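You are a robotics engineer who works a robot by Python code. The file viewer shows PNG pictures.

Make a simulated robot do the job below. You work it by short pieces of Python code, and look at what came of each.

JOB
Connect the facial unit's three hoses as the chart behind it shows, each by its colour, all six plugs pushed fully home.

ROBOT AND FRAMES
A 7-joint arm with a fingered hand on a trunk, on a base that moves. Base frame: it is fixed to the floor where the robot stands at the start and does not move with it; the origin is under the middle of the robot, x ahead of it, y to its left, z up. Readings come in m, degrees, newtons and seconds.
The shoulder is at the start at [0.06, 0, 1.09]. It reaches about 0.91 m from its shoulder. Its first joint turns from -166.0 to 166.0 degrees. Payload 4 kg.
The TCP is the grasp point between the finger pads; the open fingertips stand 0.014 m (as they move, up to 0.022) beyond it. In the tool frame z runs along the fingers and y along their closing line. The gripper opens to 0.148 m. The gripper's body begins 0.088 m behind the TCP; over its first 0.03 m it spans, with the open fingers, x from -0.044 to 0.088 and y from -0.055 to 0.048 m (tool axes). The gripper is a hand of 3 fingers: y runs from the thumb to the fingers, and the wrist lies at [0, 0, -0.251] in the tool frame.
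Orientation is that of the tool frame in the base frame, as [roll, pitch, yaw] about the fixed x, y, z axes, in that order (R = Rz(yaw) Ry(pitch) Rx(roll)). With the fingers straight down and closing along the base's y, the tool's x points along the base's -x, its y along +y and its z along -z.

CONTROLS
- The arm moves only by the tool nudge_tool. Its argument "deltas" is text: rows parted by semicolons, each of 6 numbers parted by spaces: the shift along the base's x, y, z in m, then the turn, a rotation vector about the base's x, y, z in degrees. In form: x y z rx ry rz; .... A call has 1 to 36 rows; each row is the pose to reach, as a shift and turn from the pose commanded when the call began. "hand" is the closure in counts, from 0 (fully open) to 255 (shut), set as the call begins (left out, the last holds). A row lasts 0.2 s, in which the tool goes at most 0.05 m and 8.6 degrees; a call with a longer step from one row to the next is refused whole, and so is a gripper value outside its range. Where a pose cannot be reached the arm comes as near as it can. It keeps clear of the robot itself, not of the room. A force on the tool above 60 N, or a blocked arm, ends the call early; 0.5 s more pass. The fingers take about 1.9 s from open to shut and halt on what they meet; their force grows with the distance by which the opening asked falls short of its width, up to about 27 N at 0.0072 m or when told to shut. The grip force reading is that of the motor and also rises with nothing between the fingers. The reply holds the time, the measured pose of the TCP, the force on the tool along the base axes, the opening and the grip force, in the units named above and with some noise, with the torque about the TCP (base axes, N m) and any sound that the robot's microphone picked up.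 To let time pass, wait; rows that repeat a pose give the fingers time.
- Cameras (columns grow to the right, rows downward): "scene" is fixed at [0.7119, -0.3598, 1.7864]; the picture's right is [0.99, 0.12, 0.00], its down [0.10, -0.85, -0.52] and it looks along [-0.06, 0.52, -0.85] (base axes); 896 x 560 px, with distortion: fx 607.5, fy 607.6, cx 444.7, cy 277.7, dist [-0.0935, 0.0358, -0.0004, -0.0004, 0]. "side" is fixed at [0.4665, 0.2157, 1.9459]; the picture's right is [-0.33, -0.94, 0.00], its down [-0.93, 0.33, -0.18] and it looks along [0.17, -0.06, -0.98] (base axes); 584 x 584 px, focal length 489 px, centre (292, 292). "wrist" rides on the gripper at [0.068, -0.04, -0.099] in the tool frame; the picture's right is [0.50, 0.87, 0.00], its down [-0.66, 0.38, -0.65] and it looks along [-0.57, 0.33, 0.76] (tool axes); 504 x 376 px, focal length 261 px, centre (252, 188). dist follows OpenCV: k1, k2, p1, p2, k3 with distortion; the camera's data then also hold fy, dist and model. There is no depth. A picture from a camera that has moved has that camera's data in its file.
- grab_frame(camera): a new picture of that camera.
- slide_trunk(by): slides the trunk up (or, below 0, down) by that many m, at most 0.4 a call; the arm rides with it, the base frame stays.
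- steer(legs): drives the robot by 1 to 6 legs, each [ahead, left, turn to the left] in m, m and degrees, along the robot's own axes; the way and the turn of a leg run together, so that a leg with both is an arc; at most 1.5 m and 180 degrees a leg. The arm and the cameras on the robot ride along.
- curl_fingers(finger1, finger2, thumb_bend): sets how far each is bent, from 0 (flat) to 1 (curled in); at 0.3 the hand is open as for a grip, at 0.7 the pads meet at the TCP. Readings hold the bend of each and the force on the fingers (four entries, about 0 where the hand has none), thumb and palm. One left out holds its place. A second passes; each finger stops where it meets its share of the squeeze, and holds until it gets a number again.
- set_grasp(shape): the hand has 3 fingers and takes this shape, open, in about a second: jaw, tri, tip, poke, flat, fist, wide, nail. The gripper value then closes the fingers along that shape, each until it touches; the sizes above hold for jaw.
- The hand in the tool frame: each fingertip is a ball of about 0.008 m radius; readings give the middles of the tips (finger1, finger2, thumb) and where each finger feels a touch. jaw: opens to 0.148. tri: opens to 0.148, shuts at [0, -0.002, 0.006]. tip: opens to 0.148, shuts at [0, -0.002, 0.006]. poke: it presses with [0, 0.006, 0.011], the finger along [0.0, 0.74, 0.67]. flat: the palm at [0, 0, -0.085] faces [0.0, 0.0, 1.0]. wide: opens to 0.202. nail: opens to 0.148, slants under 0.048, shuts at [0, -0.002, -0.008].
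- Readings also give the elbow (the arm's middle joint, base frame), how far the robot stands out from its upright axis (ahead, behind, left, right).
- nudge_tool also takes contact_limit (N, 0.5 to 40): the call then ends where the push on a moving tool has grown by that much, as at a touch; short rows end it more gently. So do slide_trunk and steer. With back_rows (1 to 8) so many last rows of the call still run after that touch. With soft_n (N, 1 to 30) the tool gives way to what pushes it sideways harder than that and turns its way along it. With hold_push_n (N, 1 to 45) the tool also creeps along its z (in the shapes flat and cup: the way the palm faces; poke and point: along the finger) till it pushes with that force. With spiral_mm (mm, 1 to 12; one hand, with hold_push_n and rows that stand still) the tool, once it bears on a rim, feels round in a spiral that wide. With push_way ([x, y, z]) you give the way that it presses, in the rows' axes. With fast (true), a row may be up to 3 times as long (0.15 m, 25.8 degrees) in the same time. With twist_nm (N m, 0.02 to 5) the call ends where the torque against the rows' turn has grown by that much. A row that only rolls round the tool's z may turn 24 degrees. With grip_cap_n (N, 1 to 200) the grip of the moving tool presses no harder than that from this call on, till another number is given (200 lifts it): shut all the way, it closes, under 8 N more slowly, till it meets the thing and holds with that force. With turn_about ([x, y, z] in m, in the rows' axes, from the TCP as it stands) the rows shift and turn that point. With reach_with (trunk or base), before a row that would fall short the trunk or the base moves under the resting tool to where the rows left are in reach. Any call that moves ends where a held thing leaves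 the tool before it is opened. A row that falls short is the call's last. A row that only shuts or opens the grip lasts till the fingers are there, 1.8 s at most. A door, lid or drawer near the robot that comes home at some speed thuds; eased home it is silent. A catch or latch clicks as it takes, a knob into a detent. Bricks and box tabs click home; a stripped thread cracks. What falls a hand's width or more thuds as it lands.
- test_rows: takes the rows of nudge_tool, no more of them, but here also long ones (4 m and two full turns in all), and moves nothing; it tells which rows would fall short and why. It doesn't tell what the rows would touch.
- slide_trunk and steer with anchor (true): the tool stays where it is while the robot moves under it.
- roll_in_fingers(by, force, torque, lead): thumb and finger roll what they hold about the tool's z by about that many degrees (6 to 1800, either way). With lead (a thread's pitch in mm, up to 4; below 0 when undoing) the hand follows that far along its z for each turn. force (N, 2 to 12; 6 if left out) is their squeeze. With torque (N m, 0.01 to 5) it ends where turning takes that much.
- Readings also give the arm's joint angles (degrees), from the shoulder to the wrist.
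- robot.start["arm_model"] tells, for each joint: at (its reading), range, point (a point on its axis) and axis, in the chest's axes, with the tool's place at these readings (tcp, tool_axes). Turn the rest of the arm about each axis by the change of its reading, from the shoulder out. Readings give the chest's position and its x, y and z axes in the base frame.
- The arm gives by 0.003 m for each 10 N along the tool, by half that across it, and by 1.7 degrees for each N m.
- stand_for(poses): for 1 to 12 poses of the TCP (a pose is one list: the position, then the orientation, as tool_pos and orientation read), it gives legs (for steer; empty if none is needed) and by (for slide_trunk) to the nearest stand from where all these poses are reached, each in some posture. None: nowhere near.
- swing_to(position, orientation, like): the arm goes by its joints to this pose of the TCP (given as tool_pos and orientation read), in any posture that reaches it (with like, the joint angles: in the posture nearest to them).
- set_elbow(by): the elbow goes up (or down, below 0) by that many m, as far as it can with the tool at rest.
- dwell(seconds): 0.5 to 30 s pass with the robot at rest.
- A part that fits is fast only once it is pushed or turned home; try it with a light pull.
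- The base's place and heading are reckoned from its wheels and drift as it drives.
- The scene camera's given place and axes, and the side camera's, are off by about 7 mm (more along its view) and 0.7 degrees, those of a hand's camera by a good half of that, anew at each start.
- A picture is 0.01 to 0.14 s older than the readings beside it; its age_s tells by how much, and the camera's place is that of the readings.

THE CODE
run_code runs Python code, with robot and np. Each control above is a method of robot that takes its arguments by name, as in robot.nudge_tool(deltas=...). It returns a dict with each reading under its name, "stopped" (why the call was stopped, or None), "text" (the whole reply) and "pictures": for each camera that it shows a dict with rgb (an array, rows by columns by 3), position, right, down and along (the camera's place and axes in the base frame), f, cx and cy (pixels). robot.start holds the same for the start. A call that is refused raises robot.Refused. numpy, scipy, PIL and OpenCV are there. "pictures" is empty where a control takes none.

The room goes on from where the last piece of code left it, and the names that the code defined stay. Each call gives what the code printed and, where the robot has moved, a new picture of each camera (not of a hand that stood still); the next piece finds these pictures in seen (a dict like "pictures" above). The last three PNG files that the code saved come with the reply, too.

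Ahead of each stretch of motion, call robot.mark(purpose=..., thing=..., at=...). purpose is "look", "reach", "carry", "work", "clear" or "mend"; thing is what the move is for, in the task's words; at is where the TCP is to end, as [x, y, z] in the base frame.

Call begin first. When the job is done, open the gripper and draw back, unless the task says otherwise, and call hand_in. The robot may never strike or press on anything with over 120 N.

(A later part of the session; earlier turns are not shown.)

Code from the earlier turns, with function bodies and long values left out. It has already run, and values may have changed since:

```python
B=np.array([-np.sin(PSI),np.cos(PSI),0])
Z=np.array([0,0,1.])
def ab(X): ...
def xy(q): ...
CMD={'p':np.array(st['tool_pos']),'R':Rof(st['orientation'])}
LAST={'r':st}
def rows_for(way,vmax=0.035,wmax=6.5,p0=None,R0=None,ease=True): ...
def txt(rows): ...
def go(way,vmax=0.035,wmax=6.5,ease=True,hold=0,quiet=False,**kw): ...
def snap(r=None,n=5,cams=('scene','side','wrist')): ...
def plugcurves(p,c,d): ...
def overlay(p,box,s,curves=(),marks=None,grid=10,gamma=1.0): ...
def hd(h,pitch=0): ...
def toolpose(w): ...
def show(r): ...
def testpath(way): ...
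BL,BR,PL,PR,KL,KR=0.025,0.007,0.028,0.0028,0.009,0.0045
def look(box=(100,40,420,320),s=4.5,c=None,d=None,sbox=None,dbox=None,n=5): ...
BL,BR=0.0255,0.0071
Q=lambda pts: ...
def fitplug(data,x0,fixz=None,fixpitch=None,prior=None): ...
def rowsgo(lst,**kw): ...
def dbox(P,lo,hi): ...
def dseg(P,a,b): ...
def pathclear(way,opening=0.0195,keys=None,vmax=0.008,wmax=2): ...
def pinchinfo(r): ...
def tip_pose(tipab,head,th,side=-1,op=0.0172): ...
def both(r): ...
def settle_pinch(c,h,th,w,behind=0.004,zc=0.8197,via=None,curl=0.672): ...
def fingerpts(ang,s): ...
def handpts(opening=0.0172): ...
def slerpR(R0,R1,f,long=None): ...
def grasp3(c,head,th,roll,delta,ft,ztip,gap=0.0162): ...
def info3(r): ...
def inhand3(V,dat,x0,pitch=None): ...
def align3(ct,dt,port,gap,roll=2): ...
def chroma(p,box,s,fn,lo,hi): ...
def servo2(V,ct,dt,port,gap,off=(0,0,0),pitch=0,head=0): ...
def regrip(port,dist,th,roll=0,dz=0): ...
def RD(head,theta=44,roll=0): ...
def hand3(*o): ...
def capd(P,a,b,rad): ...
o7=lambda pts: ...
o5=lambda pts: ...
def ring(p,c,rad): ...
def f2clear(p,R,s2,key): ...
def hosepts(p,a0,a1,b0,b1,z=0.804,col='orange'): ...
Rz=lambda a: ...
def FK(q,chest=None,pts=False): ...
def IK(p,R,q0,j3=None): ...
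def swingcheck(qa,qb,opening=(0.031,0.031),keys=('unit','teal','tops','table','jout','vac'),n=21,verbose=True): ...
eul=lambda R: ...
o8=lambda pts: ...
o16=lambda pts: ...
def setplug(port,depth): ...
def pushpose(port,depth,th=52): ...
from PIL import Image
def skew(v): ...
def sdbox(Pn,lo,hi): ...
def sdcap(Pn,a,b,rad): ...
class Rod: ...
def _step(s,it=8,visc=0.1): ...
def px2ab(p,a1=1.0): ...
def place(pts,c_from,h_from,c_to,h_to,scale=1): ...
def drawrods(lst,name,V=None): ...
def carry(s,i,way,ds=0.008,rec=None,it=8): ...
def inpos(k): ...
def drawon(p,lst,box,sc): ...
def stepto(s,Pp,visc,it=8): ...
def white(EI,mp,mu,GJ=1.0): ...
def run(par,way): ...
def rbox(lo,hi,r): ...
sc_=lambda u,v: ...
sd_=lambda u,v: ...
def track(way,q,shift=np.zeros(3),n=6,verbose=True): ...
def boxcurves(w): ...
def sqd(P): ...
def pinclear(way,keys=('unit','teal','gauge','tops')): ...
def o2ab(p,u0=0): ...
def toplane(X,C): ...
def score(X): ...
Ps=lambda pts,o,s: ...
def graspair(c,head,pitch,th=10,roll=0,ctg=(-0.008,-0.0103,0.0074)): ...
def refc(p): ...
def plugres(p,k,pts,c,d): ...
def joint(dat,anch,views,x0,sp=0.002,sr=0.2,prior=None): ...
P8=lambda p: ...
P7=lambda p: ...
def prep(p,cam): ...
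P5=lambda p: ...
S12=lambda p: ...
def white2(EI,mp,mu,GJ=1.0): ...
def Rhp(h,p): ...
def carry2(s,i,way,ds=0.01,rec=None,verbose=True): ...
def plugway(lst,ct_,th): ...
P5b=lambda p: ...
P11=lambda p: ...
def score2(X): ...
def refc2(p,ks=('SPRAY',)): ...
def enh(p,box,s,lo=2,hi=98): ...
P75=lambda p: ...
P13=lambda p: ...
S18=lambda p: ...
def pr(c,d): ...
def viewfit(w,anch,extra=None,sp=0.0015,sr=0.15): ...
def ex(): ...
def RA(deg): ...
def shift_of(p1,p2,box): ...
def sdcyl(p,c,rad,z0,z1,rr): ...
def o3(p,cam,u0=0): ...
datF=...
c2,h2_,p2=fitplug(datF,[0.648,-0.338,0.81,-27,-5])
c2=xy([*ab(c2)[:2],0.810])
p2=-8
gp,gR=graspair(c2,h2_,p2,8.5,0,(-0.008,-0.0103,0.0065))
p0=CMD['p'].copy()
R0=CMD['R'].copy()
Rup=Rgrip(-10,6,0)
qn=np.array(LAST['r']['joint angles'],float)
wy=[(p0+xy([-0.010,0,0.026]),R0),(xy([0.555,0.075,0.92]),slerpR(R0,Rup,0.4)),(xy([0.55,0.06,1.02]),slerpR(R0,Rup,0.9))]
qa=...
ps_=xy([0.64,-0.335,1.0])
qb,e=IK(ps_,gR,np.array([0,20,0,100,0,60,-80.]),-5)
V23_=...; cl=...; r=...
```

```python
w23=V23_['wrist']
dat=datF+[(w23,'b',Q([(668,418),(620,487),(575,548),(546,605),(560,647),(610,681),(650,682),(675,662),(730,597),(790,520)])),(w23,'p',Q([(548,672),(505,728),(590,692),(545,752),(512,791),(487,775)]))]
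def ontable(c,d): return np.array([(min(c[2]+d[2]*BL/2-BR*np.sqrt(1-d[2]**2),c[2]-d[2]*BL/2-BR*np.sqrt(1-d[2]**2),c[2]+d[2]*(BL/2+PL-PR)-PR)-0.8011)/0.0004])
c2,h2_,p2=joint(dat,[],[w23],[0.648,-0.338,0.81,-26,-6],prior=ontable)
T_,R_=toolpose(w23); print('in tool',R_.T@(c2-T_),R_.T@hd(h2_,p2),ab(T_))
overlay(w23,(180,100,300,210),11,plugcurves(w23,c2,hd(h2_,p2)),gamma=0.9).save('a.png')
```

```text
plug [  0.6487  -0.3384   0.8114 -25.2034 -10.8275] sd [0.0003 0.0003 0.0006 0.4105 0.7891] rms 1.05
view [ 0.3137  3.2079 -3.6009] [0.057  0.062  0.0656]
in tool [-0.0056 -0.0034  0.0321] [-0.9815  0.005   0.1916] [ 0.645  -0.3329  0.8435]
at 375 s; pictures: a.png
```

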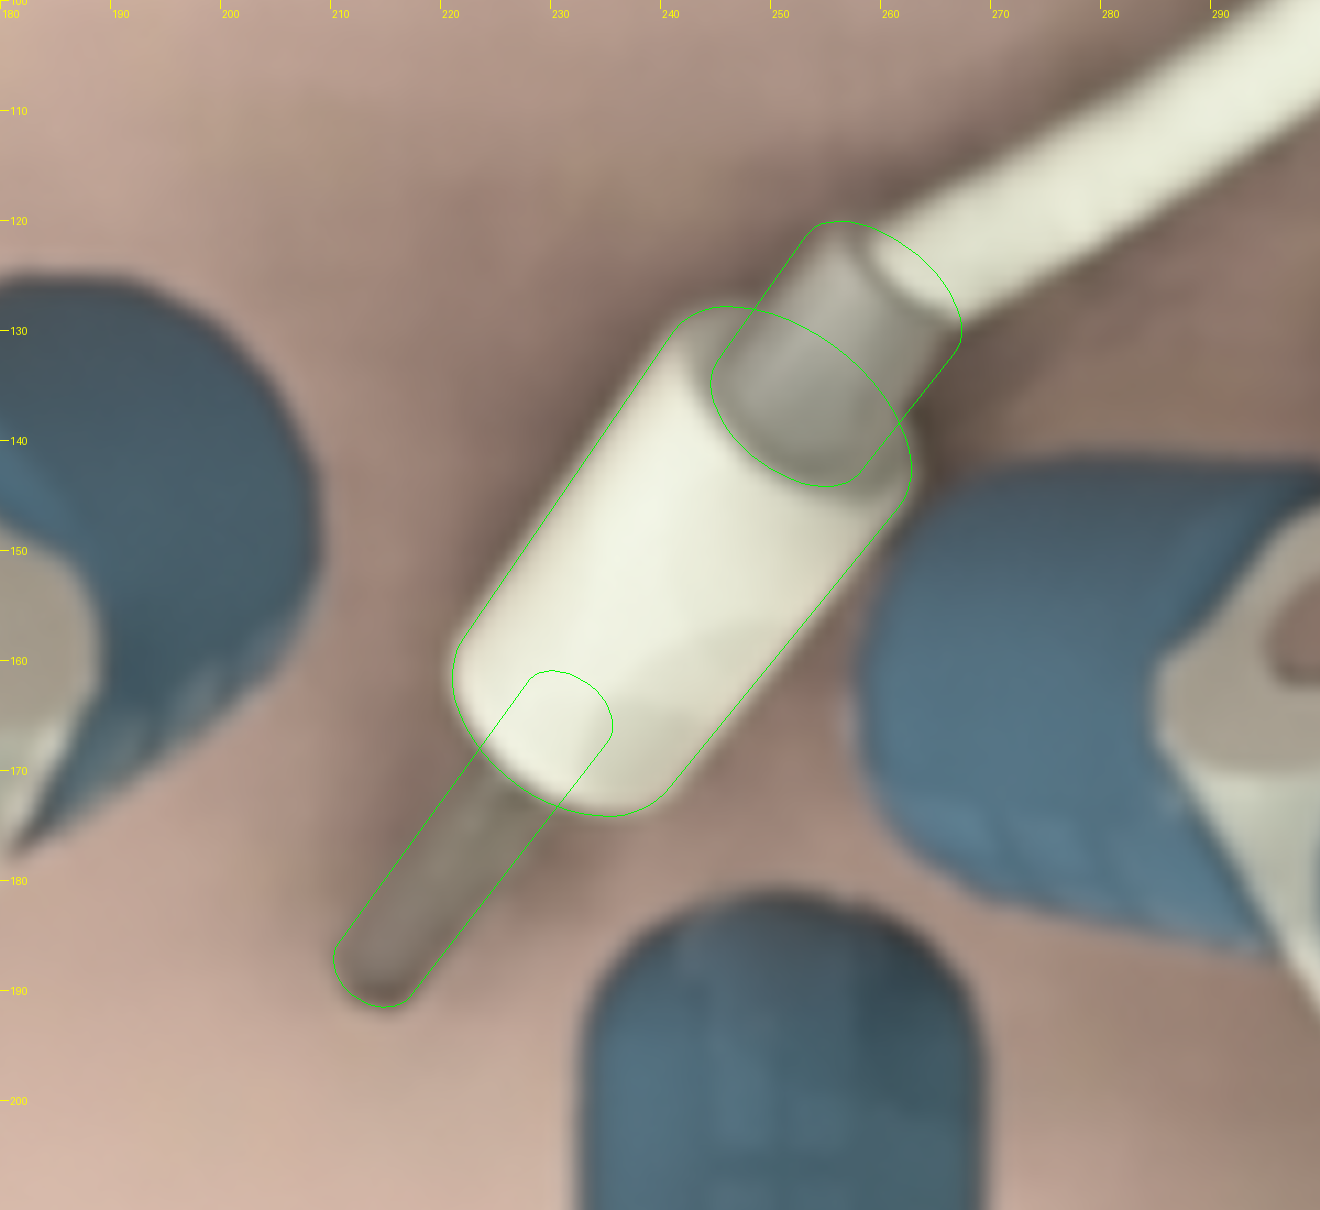

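```python
import inspect
print(CMD['p'], ab(CMD['p']))
```

```text
[ 0.7165 -0.1235  0.8464] [ 0.6456 -0.3344  0.8464]
at 375 s; pictures: none, as the robot has not moved
```

```python
V=snap(n=4)
w=V['wrist']
T_,R_=toolpose(w23)
print(ab(T_),eul(R_) if callable(eul) else '')
print('plug in tool',R_.T@(c2-T_),R_.T@hd(h2_,p2))
Image.fromarray(w['rgb']).resize((1008,752)).save('w.png')
Image.fromarray(V['scene']['rgb']).save('s.png')
Image.fromarray(V['side']['rgb']).save('t.png')
print(LAST['r']['text'])
```

```text
[ 0.645  -0.3329  0.8435] [179.85024380609116, 0.2179454184221234, 172.07483322993545]
plug in tool [-0.0056 -0.0034  0.0321] [-0.9815  0.005   0.1916]
t: 375.2
tool_pos: [0.715, -0.1254, 0.8457]
orientation: [179.9, 0.2, 172.0]
contact_force: [-0.2, 0.1, -0.3]
mean force: [0.09, 0.27, 0.02]
torque: [0.0, -0.02, 0.0]
finger_gap: 0.0232
gripper_force: 0.1
shape: fingers
bend: [0.68, 0.68, 0.58]
finger forces: [0.0, 0.0, 0.0, 0.1, 0.0, 0.0]
fingertips: [[0.0103, 0.0055, 0.0059], [-0.0103, 0.0055, 0.0061], [0.0009, -0.0304, 0.0062]]
joint angles: [-1.2, 42.6, -2.7, 97.3, 3.0, 39.8, -85.1]
elbow: [0.4794, -0.1151, 1.3185]
trunk travel left (down, up): [-0.527, 0.063]
robot x, y, heading: [0.1617, -0.1205, -0.1]
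stands out: [0.607, 0.325, 0.329, 0.326]
chest position: [0.163, -0.1182, 1.0964]
chest axes: [[1.0, -0.0001, -0.0001], [0.0001, 1.0, -0.0001], [0.0001, 0.0001, 1.0]]
at 375 s; pictures: w.png, s.png, t.png
```

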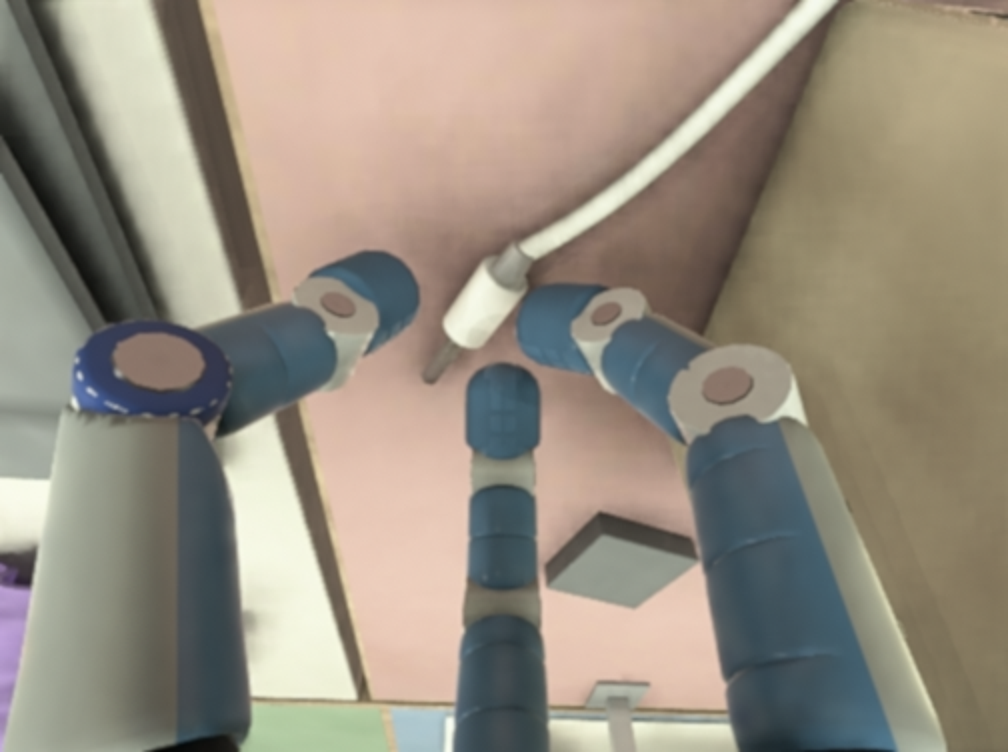

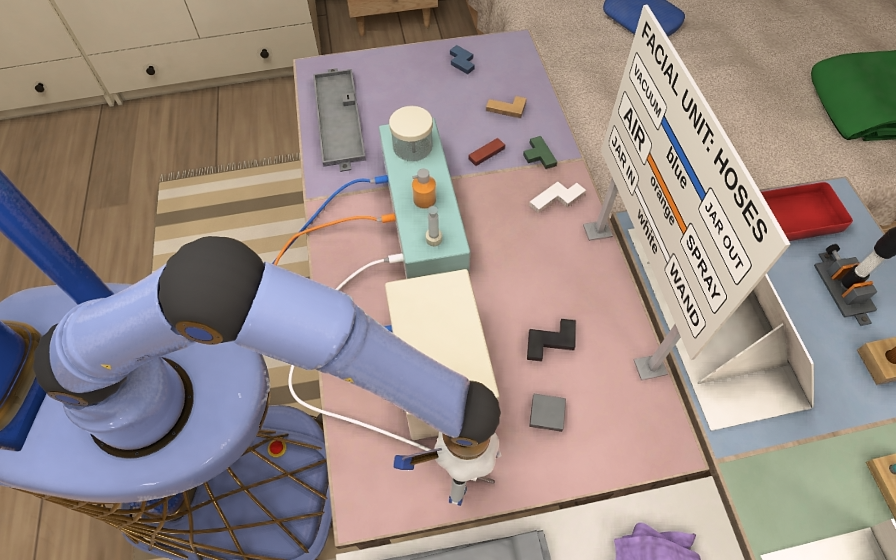

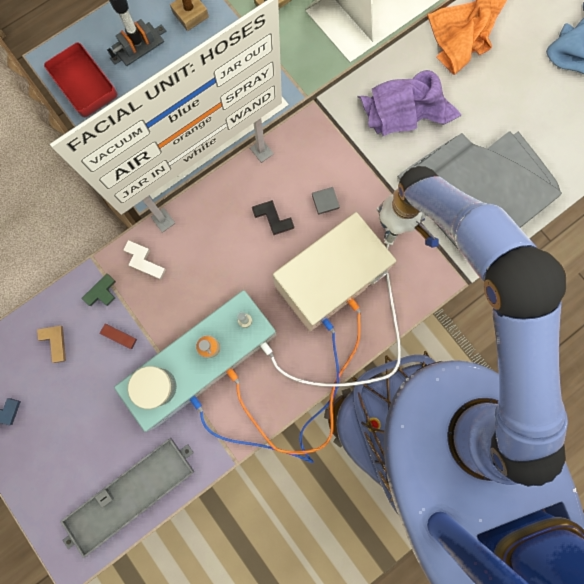

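```python
cur=R_.T@(c2-T_); tgt=np.array([-0.008,-0.0103,0.0068])
dlt=R_@(cur-tgt); print(ab(dlt)*1000)
p0=CMD['p'].copy(); R0=CMD['R'].copy()
lat=dlt.copy(); lat[2]=0
way=[(p0+lat+Z*(-0.009),R0),(p0+dlt,R0)]
print(testpath(way)); print(pathclear(way,(0.0103,0.0103,0.03) if False else 0.023,keys=('unit','table')))
```

```text
[  0.8993   7.3166 -25.2497]
every row is in reach
{'unit': 11.4, 'table': 5.0}
at 375 s; pictures: scene, wrist, side
```

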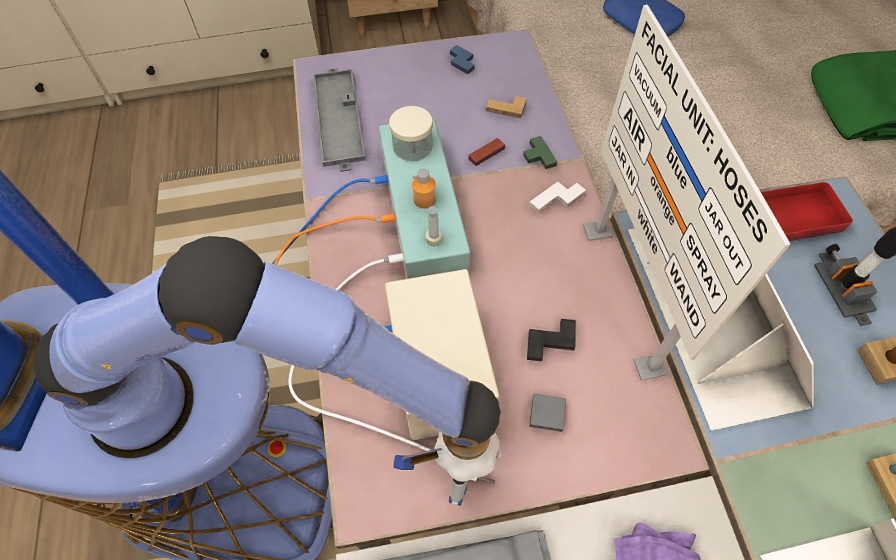

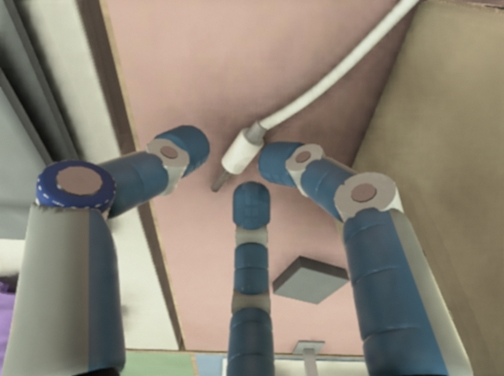

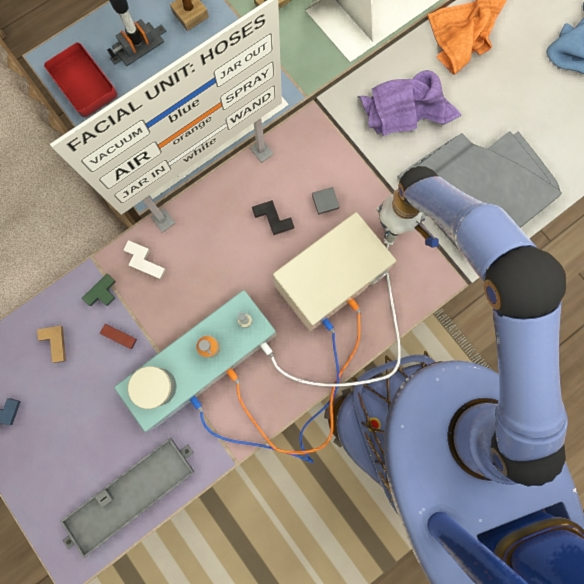

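```python
robot.mark(purpose='reach',thing='second plug of the white hose',at=[float(v) for v in p0+dlt])
r=go(way,vmax=0.005,wmax=2,hold=1,contact_limit=3)
V=snap(n=4,cams=('wrist',)); w=V['wrist']
print(ab(np.array(r['tool_pos'])))
T1,R1=toolpose(w)
cs=plugcurves(w,T1+R1@tgt,R1@np.array([-0.9815,0.005,0.1916]))
overlay(w,(170,90,330,240),6,cs).save('w.png')
```

```text
t: 377.3 | tool_pos: [0.7149, -0.1164, 0.8202] | orientation: [179.9, 0.2, 172.0] | contact_force: [-0.3, -0.2, -0.1] | torque: [-0.01, 0.01, 0.01] | finger_gap: 0.023 | gripper_force: 0.0 | bend: [0.68, 0.68, 0.58] | finger forces: [0.1, 0.0, 0.1, 0.0, 0.0, 0.0] | fingertips: [[0.0103, 0.0055, 0.0059], [-0.0103, 0.0055, 0.0061], [0.0009, -0.0304, 0.0062]] | joint angles: [-1.9, 45.5, -2.4, 97.4, 2.9, 36.8, -84.2]
TCP ab [ 0.6462 -0.3271  0.8202] F ab [-0.3464 -0.0999 -0.1   ]
[ 0.6462 -0.3271  0.8202]
at 377 s; pictures: scene, wrist, side, w.png
```

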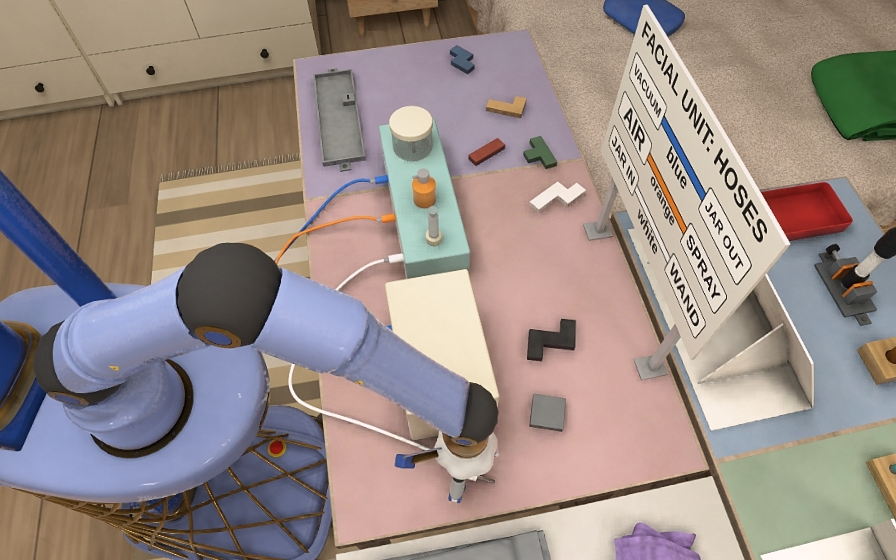

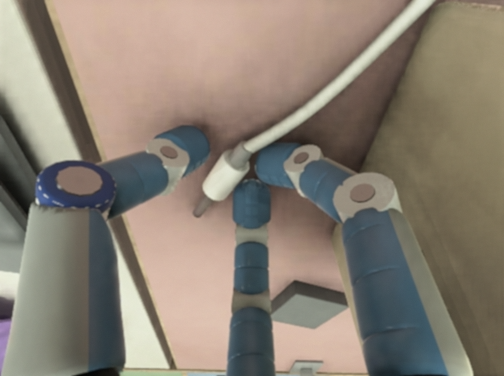

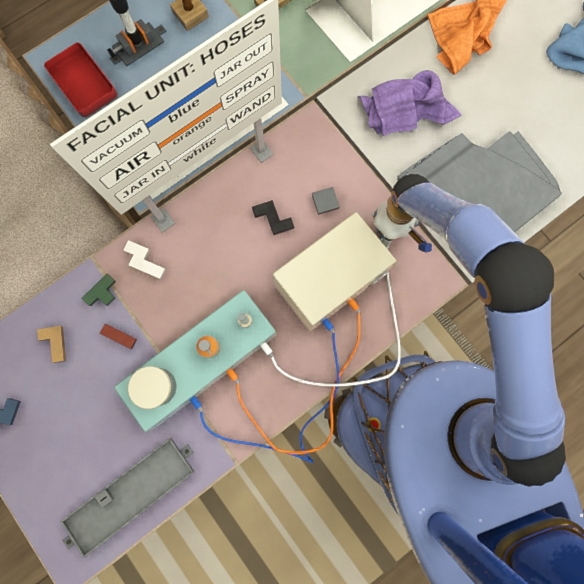

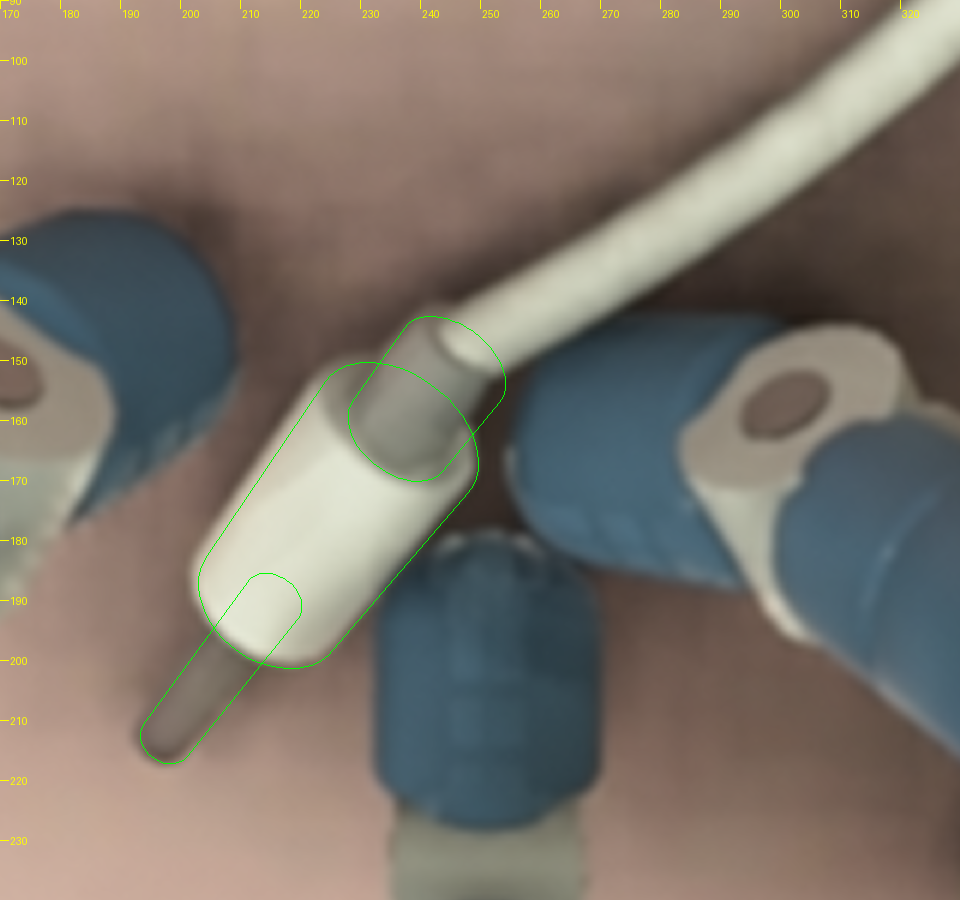

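```python
wpre=w
r=rowsgo([(0,0,-1.2)])
r=robot.curl_fingers(thumb_bend=0.675); LAST['r']=r; show(r); info3(r)
```

```text
t: 377.8 | tool_pos: [0.7149, -0.1164, 0.8201] | orientation: [179.9, 0.2, 172.0] | contact_force: [0.6, -0.9, 0.7] | torque: [0.02, 0.0, 0.01] | finger_gap: 0.023 | gripper_force: 0.0 | bend: [0.68, 0.68, 0.58] | finger forces: [0.1, 0.1, 0.0, 0.0, 0.0, 0.1] | fingertips: [[0.0103, 0.0055, 0.0059], [-0.0103, 0.0055, 0.0061], [0.0009, -0.0304, 0.0062]] | joint angles: [-1.9, 45.5, -2.4, 97.4, 2.9, 36.8, -84.2]
TCP ab [ 0.6462 -0.3271  0.8201] F ab [ 0.2998 -1.0393  0.7   ]
t: 379.1 | tool_pos: [0.7149, -0.1161, 0.8202] | orientation: [179.9, 0.2, 172.0] | contact_force: [1.0, -0.1, 0.1] | mean force: [0.17, -0.08, 0.55] | torque: [-0.01, 0.03, 0.01] | finger_gap: 0.0098 | gripper_force: 14.0 | bend: [0.67, 0.67, 0.67] | finger forces: [4.7, 8.3, 0.0, 0.1, 15.3, 0.0] | fingertips: [[0.0092, 0.0066, 0.0074], [-0.0104, 0.0074, 0.0067], [0.0003, -0.0149, 0.007]] | touch: [[0.0101, 0.0008, 0.0085], [-0.0102, 0.0021, 0.0091], [0.0004, -0.0111, 0.0074]] | joint angles: [-1.9, 45.5, -2.4, 97.4, 2.9, 36.8, -84.2]
TCP ab [ 0.6463 -0.3268  0.8202] F ab [ 0.1379 -0.1277  0.55  ]
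0 tip [ 0.6409 -0.3169  0.8128] touch [ 0.6376 -0.3217  0.8117] touch-tip tool [ 0.9 -5.8  1.1] up -1.1
1 tip [ 0.6589 -0.3246  0.8135] touch [ 0.6565 -0.3293  0.8111] touch-tip tool [ 0.2 -5.3  2.4] up -2.4
2 tip [ 0.6396 -0.3401  0.8132] touch [ 0.6412 -0.3367  0.8128] touch-tip tool [0.1 3.8 0.4] up -0.4
at 379 s; pictures: scene, wrist, side
```

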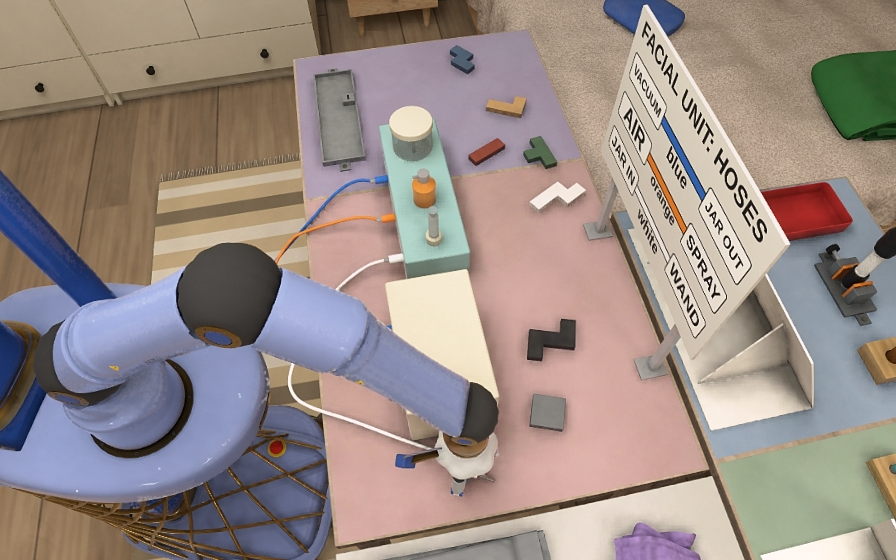

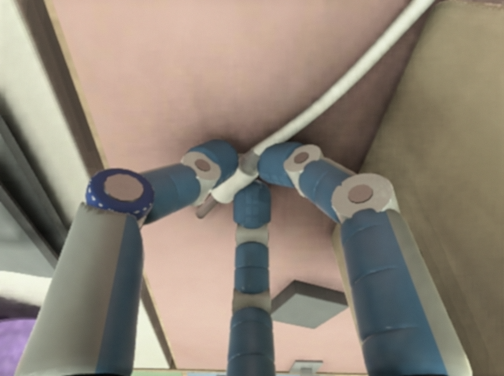

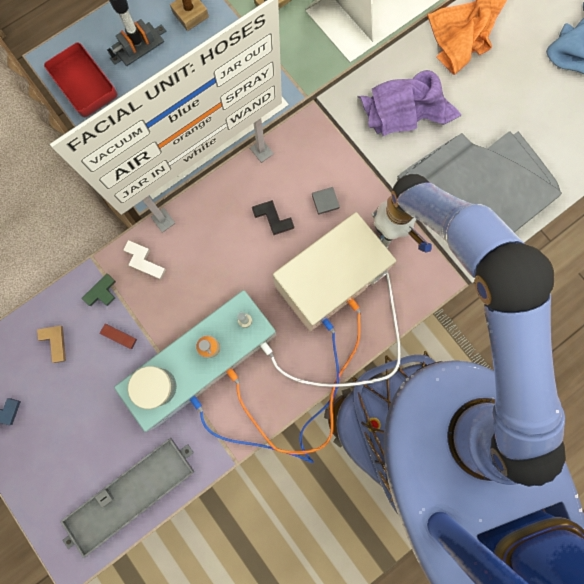

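```python
r=robot.curl_fingers(thumb_bend=0.62); LAST['r']=r; show(r)
CMD['p'][2]=0.8202
r=rowsgo([(0,0,-2.0),(0,0,-3.2),(0,0,-3.2)],contact_limit=3)
V=snap(n=3,cams=('wrist',)); w=V['wrist']
T1,R1=toolpose(w)
cs=plugcurves(w,T1+R1@np.array([-0.008,-0.0103,0.006]),R1@np.array([-0.9815,0.005,0.1916]))
overlay(w,(170,90,330,240),6,cs).save('w.png')
```

```text
t: 382.1 | tool_pos: [0.715, -0.1165, 0.82] | orientation: [179.9, 0.2, 172.0] | contact_force: [-0.1, -1.7, -0.6] | mean force: [0.13, 0.16, 0.28] | torque: [-0.03, 0.0, -0.02] | finger_gap: 0.0162 | gripper_force: 0.4 | bend: [0.68, 0.68, 0.62] | finger forces: [0.0, 0.1, 0.0, 0.1, 0.3, 0.1] | fingertips: [[0.0103, 0.0056, 0.0064], [-0.0095, 0.0045, 0.0057], [-0.0004, -0.0231, 0.0053]] | touch: [-, -, [0.0008, -0.0165, 0.0081]] | joint angles: [-1.9, 45.5, -2.4, 97.4, 2.9, 36.8, -84.2]
TCP ab [ 0.6463 -0.3272  0.82  ] F ab [0.1723 0.1132 0.28  ]
t: 383.3 | tool_pos: [0.7144, -0.1175, 0.8166] | orientation: [179.9, 0.2, 172.0] | contact_force: [-0.7, -0.5, -0.1] | torque: [-0.03, 0.01, -0.01] | finger_gap: 0.0149 | gripper_force: 0.8 | bend: [0.68, 0.68, 0.62] | finger forces: [0.0, 0.7, 0.0, 0.1, 0.8, 0.1] | fingertips: [[0.0103, 0.0056, 0.0064], [-0.0098, 0.0059, 0.0058], [0.0003, -0.0217, 0.0051]] | touch: [-, [-0.0101, -0.0015, 0.0079], [0.0002, -0.0148, 0.0073]] | joint angles: [-1.8, 45.9, -2.3, 97.6, 2.9, 36.3, -84.2]
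TCP ab [ 0.6454 -0.328   0.8166] F ab [-0.8184 -0.2649 -0.1   ]
at 383 s; pictures: scene, wrist, side, w.png
```

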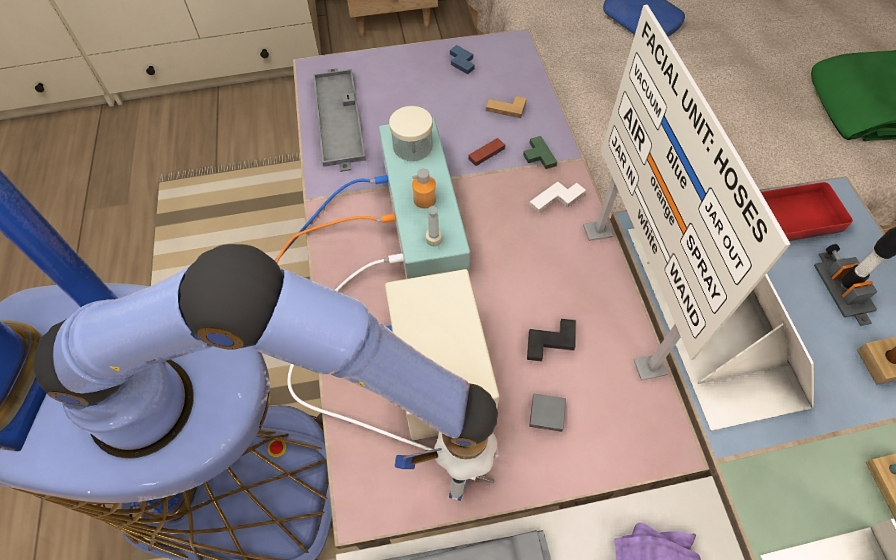

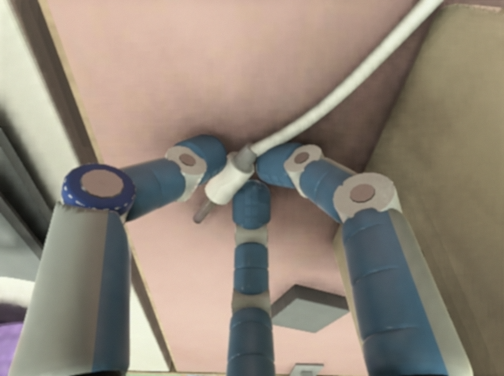

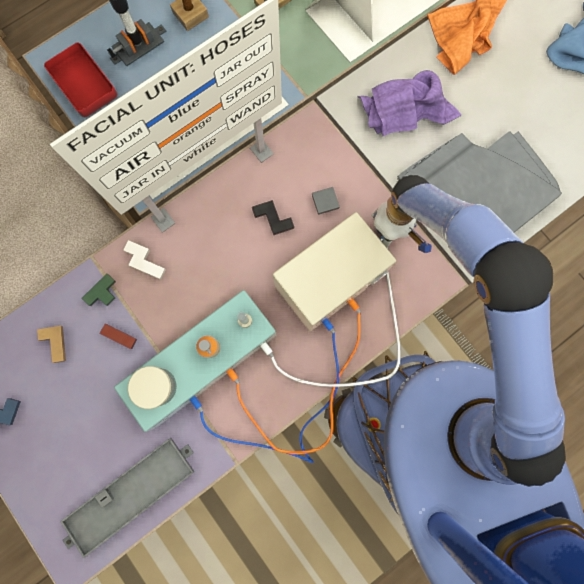

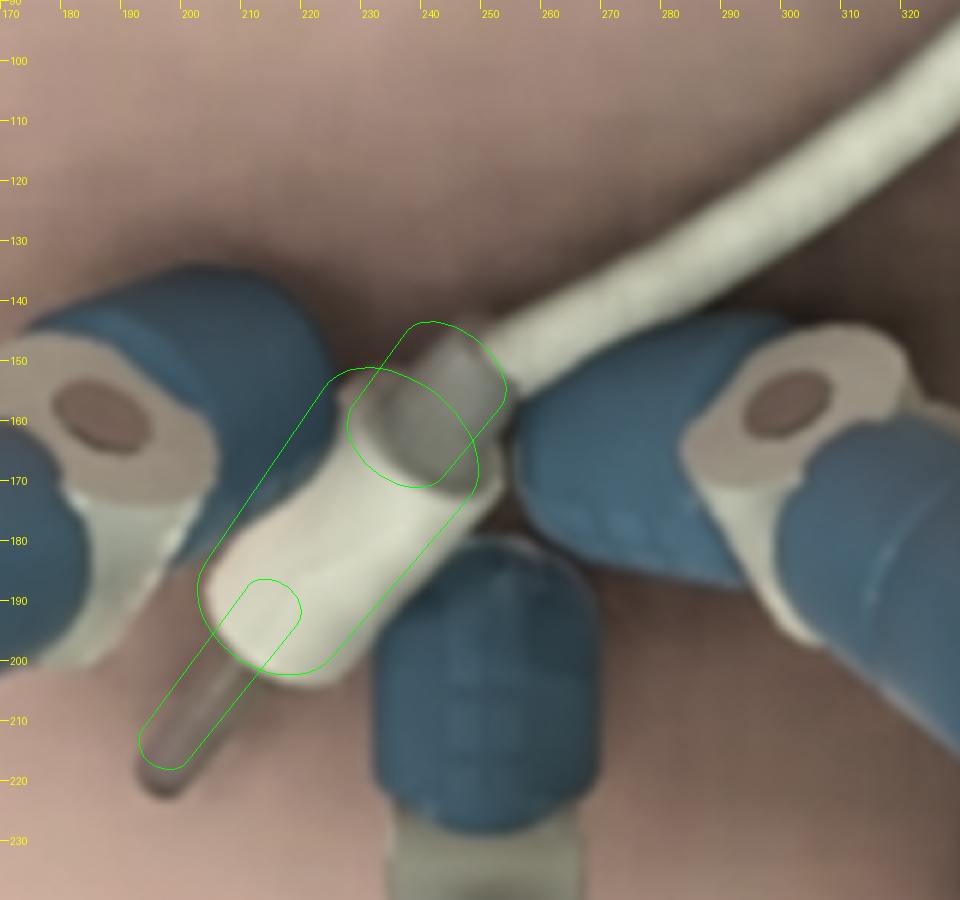

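```python
r=robot.curl_fingers(thumb_bend=0.59); LAST['r']=r; show(r)
V=snap(n=3,cams=('wrist',)); w=V['wrist']
T1,R1=toolpose(w)
cs=plugcurves(w,T1+R1@np.array([-0.008,-0.0103,0.006]),R1@np.array([-0.9815,0.005,0.1916]))
overlay(w,(170,90,330,240),6,cs).save('w.png')
```

```text
t: 384.2 | tool_pos: [0.7144, -0.1174, 0.8164] | orientation: [179.9, 0.2, 172.0] | contact_force: [-0.8, 0.0, 0.1] | mean force: [0.22, 0.09, -0.12] | torque: [-0.02, 0.0, 0.0] | finger_gap: 0.0214 | gripper_force: 0.1 | bend: [0.68, 0.68, 0.58] | finger forces: [0.1, 0.0, 0.0, 0.0, 0.0, 0.0] | fingertips: [[0.0103, 0.0056, 0.0064], [-0.0098, 0.0059, 0.0058], [0.0004, -0.0298, 0.0051]] | joint angles: [-1.8, 45.9, -2.3, 97.5, 2.9, 36.3, -84.2]
TCP ab [ 0.6455 -0.3279  0.8164] F ab [ 0.2369  0.0193 -0.12  ]
at 384 s; pictures: scene, wrist, side, w.png
```

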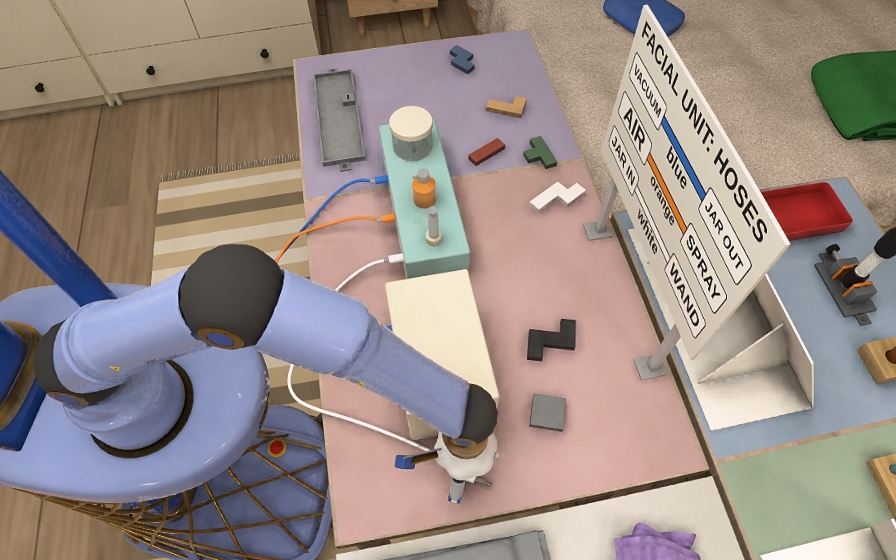

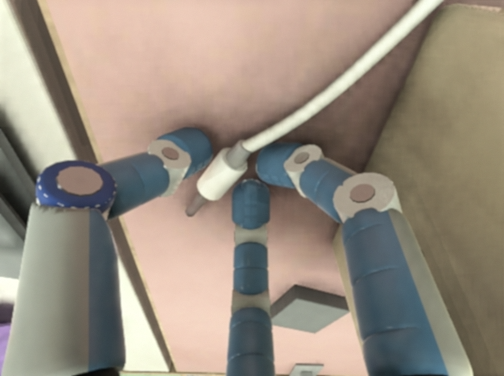

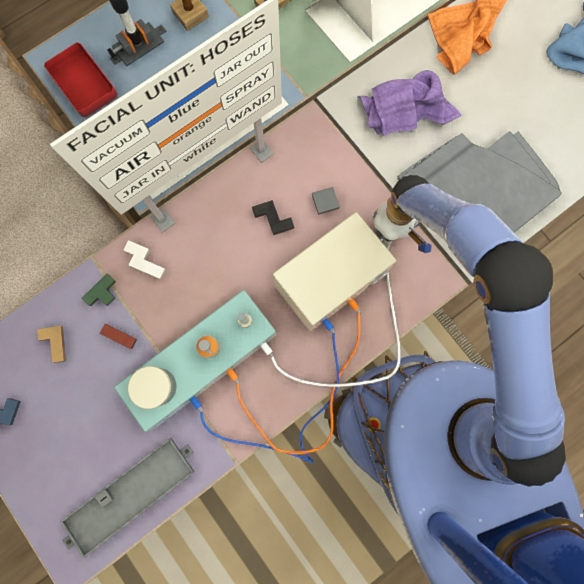

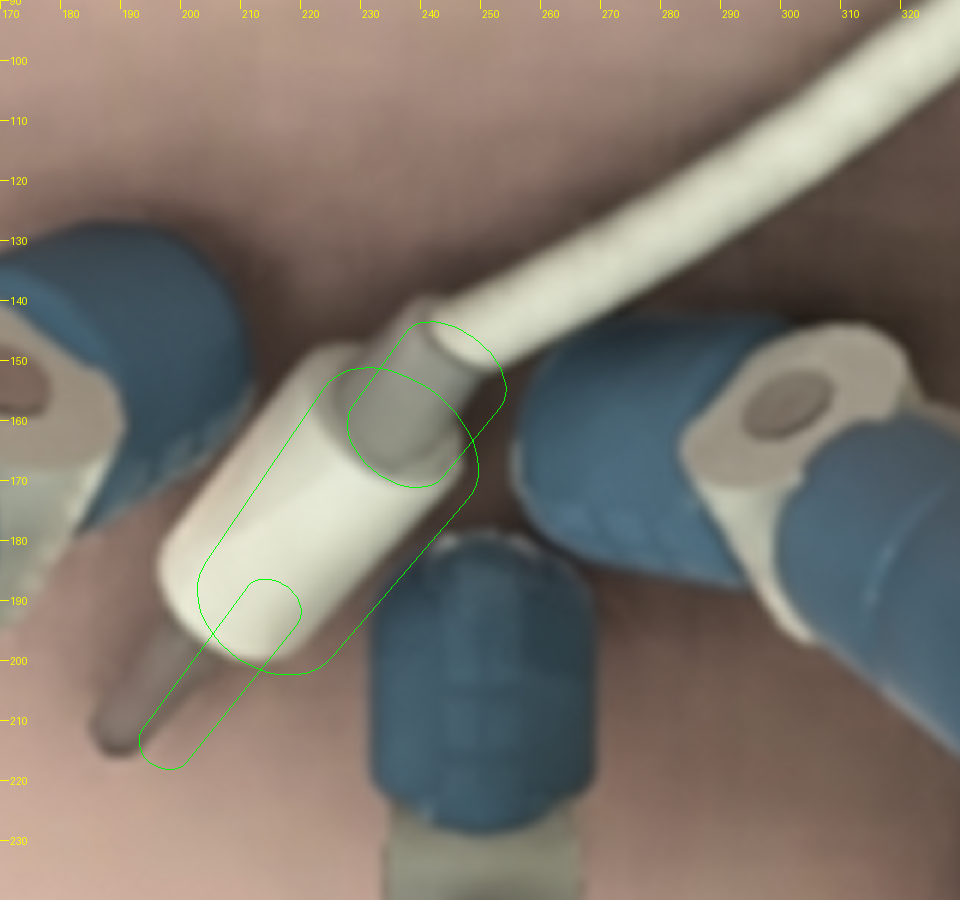

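```python
o=(170,90)
bp=Ps([(160,562),(200,492),(260,415),(308,358),(190,634),(250,659),(330,622),(400,545),(458,476)],o,6)
pp_=Ps([(130,664),(93,722),(180,698),(140,744),(112,756)],o,6)
def pr(c,d): return np.array([((c+d*(BL/2+PL))[2]-PR*0.98-0.801)/0.0005])
T1,R1=toolpose(w)
c,h,p=fitplug([(w,'b',bp),(w,'p',pp_)],np.r_[ab(T1+R1@tgt),-27,-8],prior=pr)
print('tool',R1.T@(c-T1),R1.T@hd(h,p))
overlay(w,(170,90,330,240),6,plugcurves(w,c,hd(h,p))).save('w.png')
```

```text
plug [  0.6445  -0.3432   0.8128 -28.3494 -11.3631] sd [0.0005 0.0002 0.0007 0.3337 0.6967] res [ 0.1  1.   0.9  0.5 -0.  -0.4  1.5  0.9  0.6  0.4 -0.3 -0.2  0.   1.   1.1]
tool [-0.006  -0.0137  0.0038] [-0.9782 -0.0485  0.2018]
at 384 s; pictures: w.png
```

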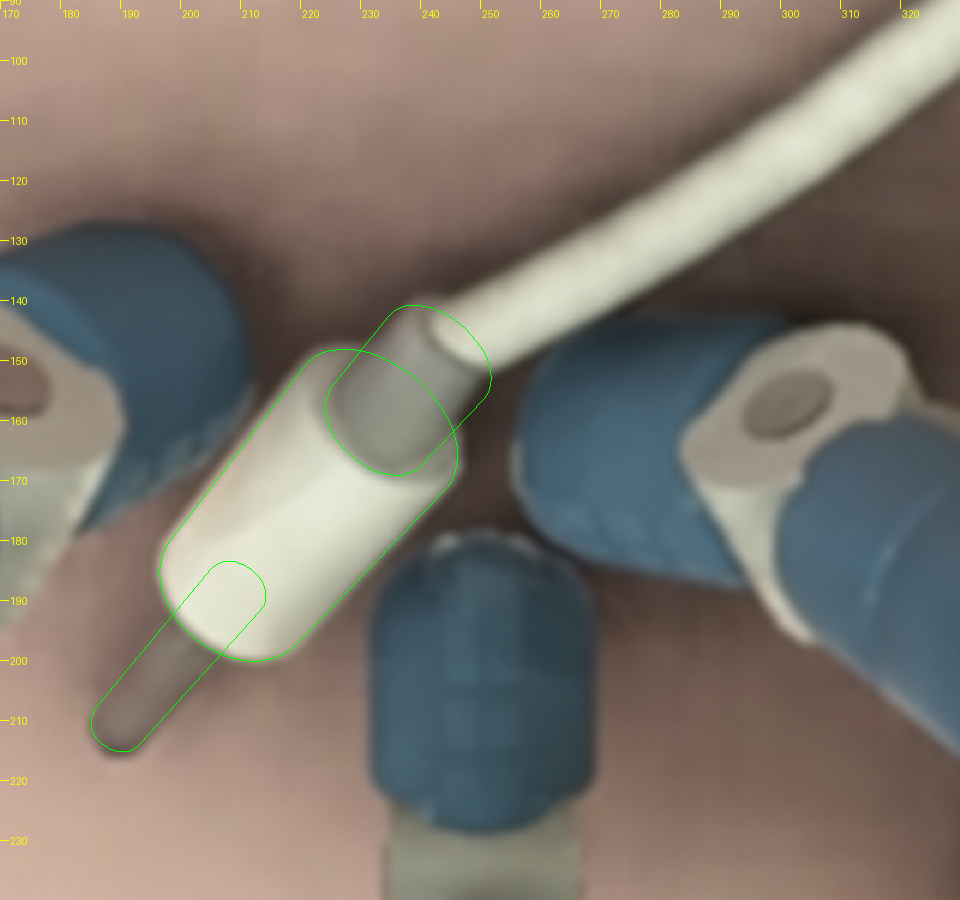

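```python
r=robot.curl_fingers(thumb_bend=0.675); LAST['r']=r; show(r); info3(r)
w=r['pictures'].get('wrist')
```

```text
t: 385.5 | tool_pos: [0.7145, -0.1171, 0.8166] | orientation: [179.9, 0.2, 172.0] | contact_force: [0.1, 0.3, -0.3] | mean force: [0.2, -0.36, 1.14] | torque: [0.02, 0.02, 0.0] | finger_gap: 0.01 | gripper_force: 15.6 | bend: [0.67, 0.67, 0.66] | finger forces: [5.3, 9.3, 0.0, 0.0, 16.4, 0.0] | fingertips: [[0.0107, 0.0055, 0.0056], [-0.0099, 0.0083, 0.0071], [0.0, -0.0163, 0.0061]] | touch: [[0.0109, 0.0012, 0.0053], [-0.0102, 0.0028, 0.0069], [0.0002, -0.011, 0.0059]] | joint angles: [-1.9, 45.9, -2.3, 97.6, 2.9, 36.3, -84.2]
TCP ab [ 0.6456 -0.3277  0.8166] F ab [ 0.0818 -0.4036  1.14  ]
0 tip [ 0.6384 -0.3181  0.811 ] touch [ 0.6364 -0.3219  0.8113] touch-tip tool [ 0.2 -4.3 -0.3] up 0.3
1 tip [ 0.6582 -0.3245  0.8095] touch [ 0.6561 -0.3295  0.8097] touch-tip tool [-0.3 -5.5 -0.2] up 0.2
2 tip [ 0.6386 -0.3424  0.8105] touch [ 0.6407 -0.3375  0.8107] touch-tip tool [ 0.2  5.3 -0.2] up 0.2
at 386 s; pictures: scene, wrist, side
```

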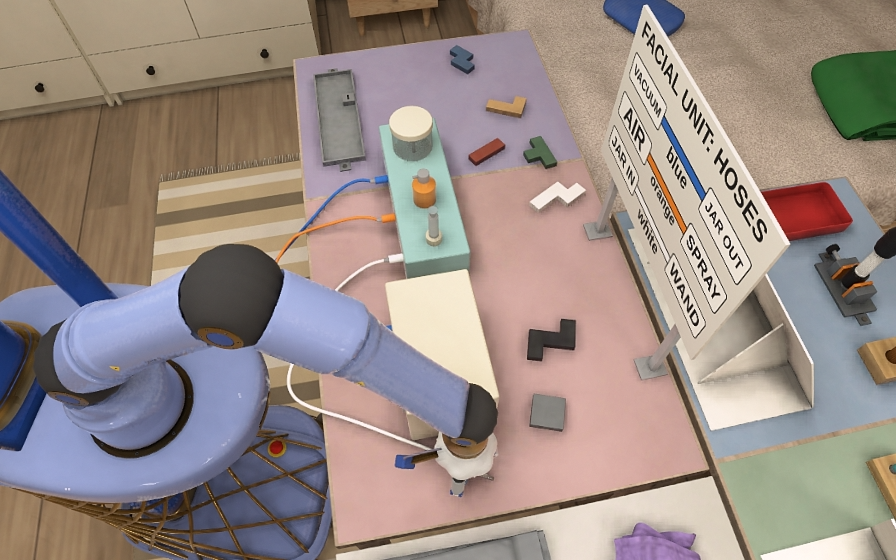

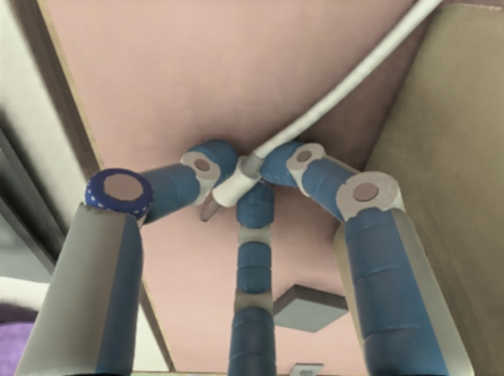

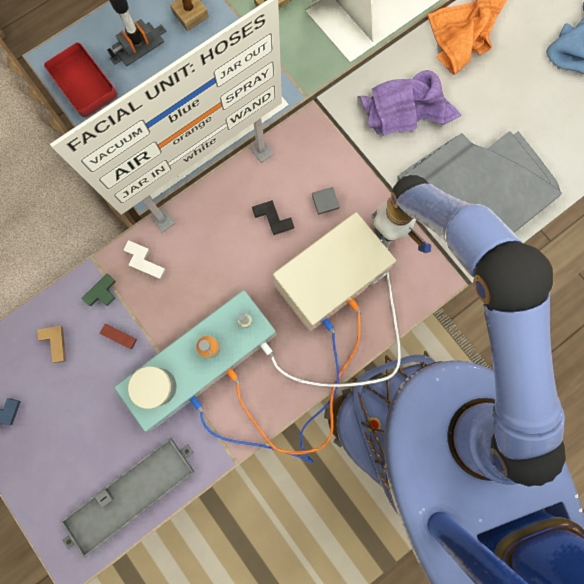

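```python
wg=prep(seen['wrist'],'wrist'); rg=LAST['r']
T1,R1=toolpose(wg)
ct=np.array([-0.008,-0.005,0.0065]); dt=np.array([-0.99,0.0,0.12]); dt/=np.linalg.norm(dt)
overlay(wg,(170,110,310,240),7,plugcurves(wg,T1+R1@ct,R1@dt)).save('w.png')
```

```text
at 386 s; pictures: w.png
```

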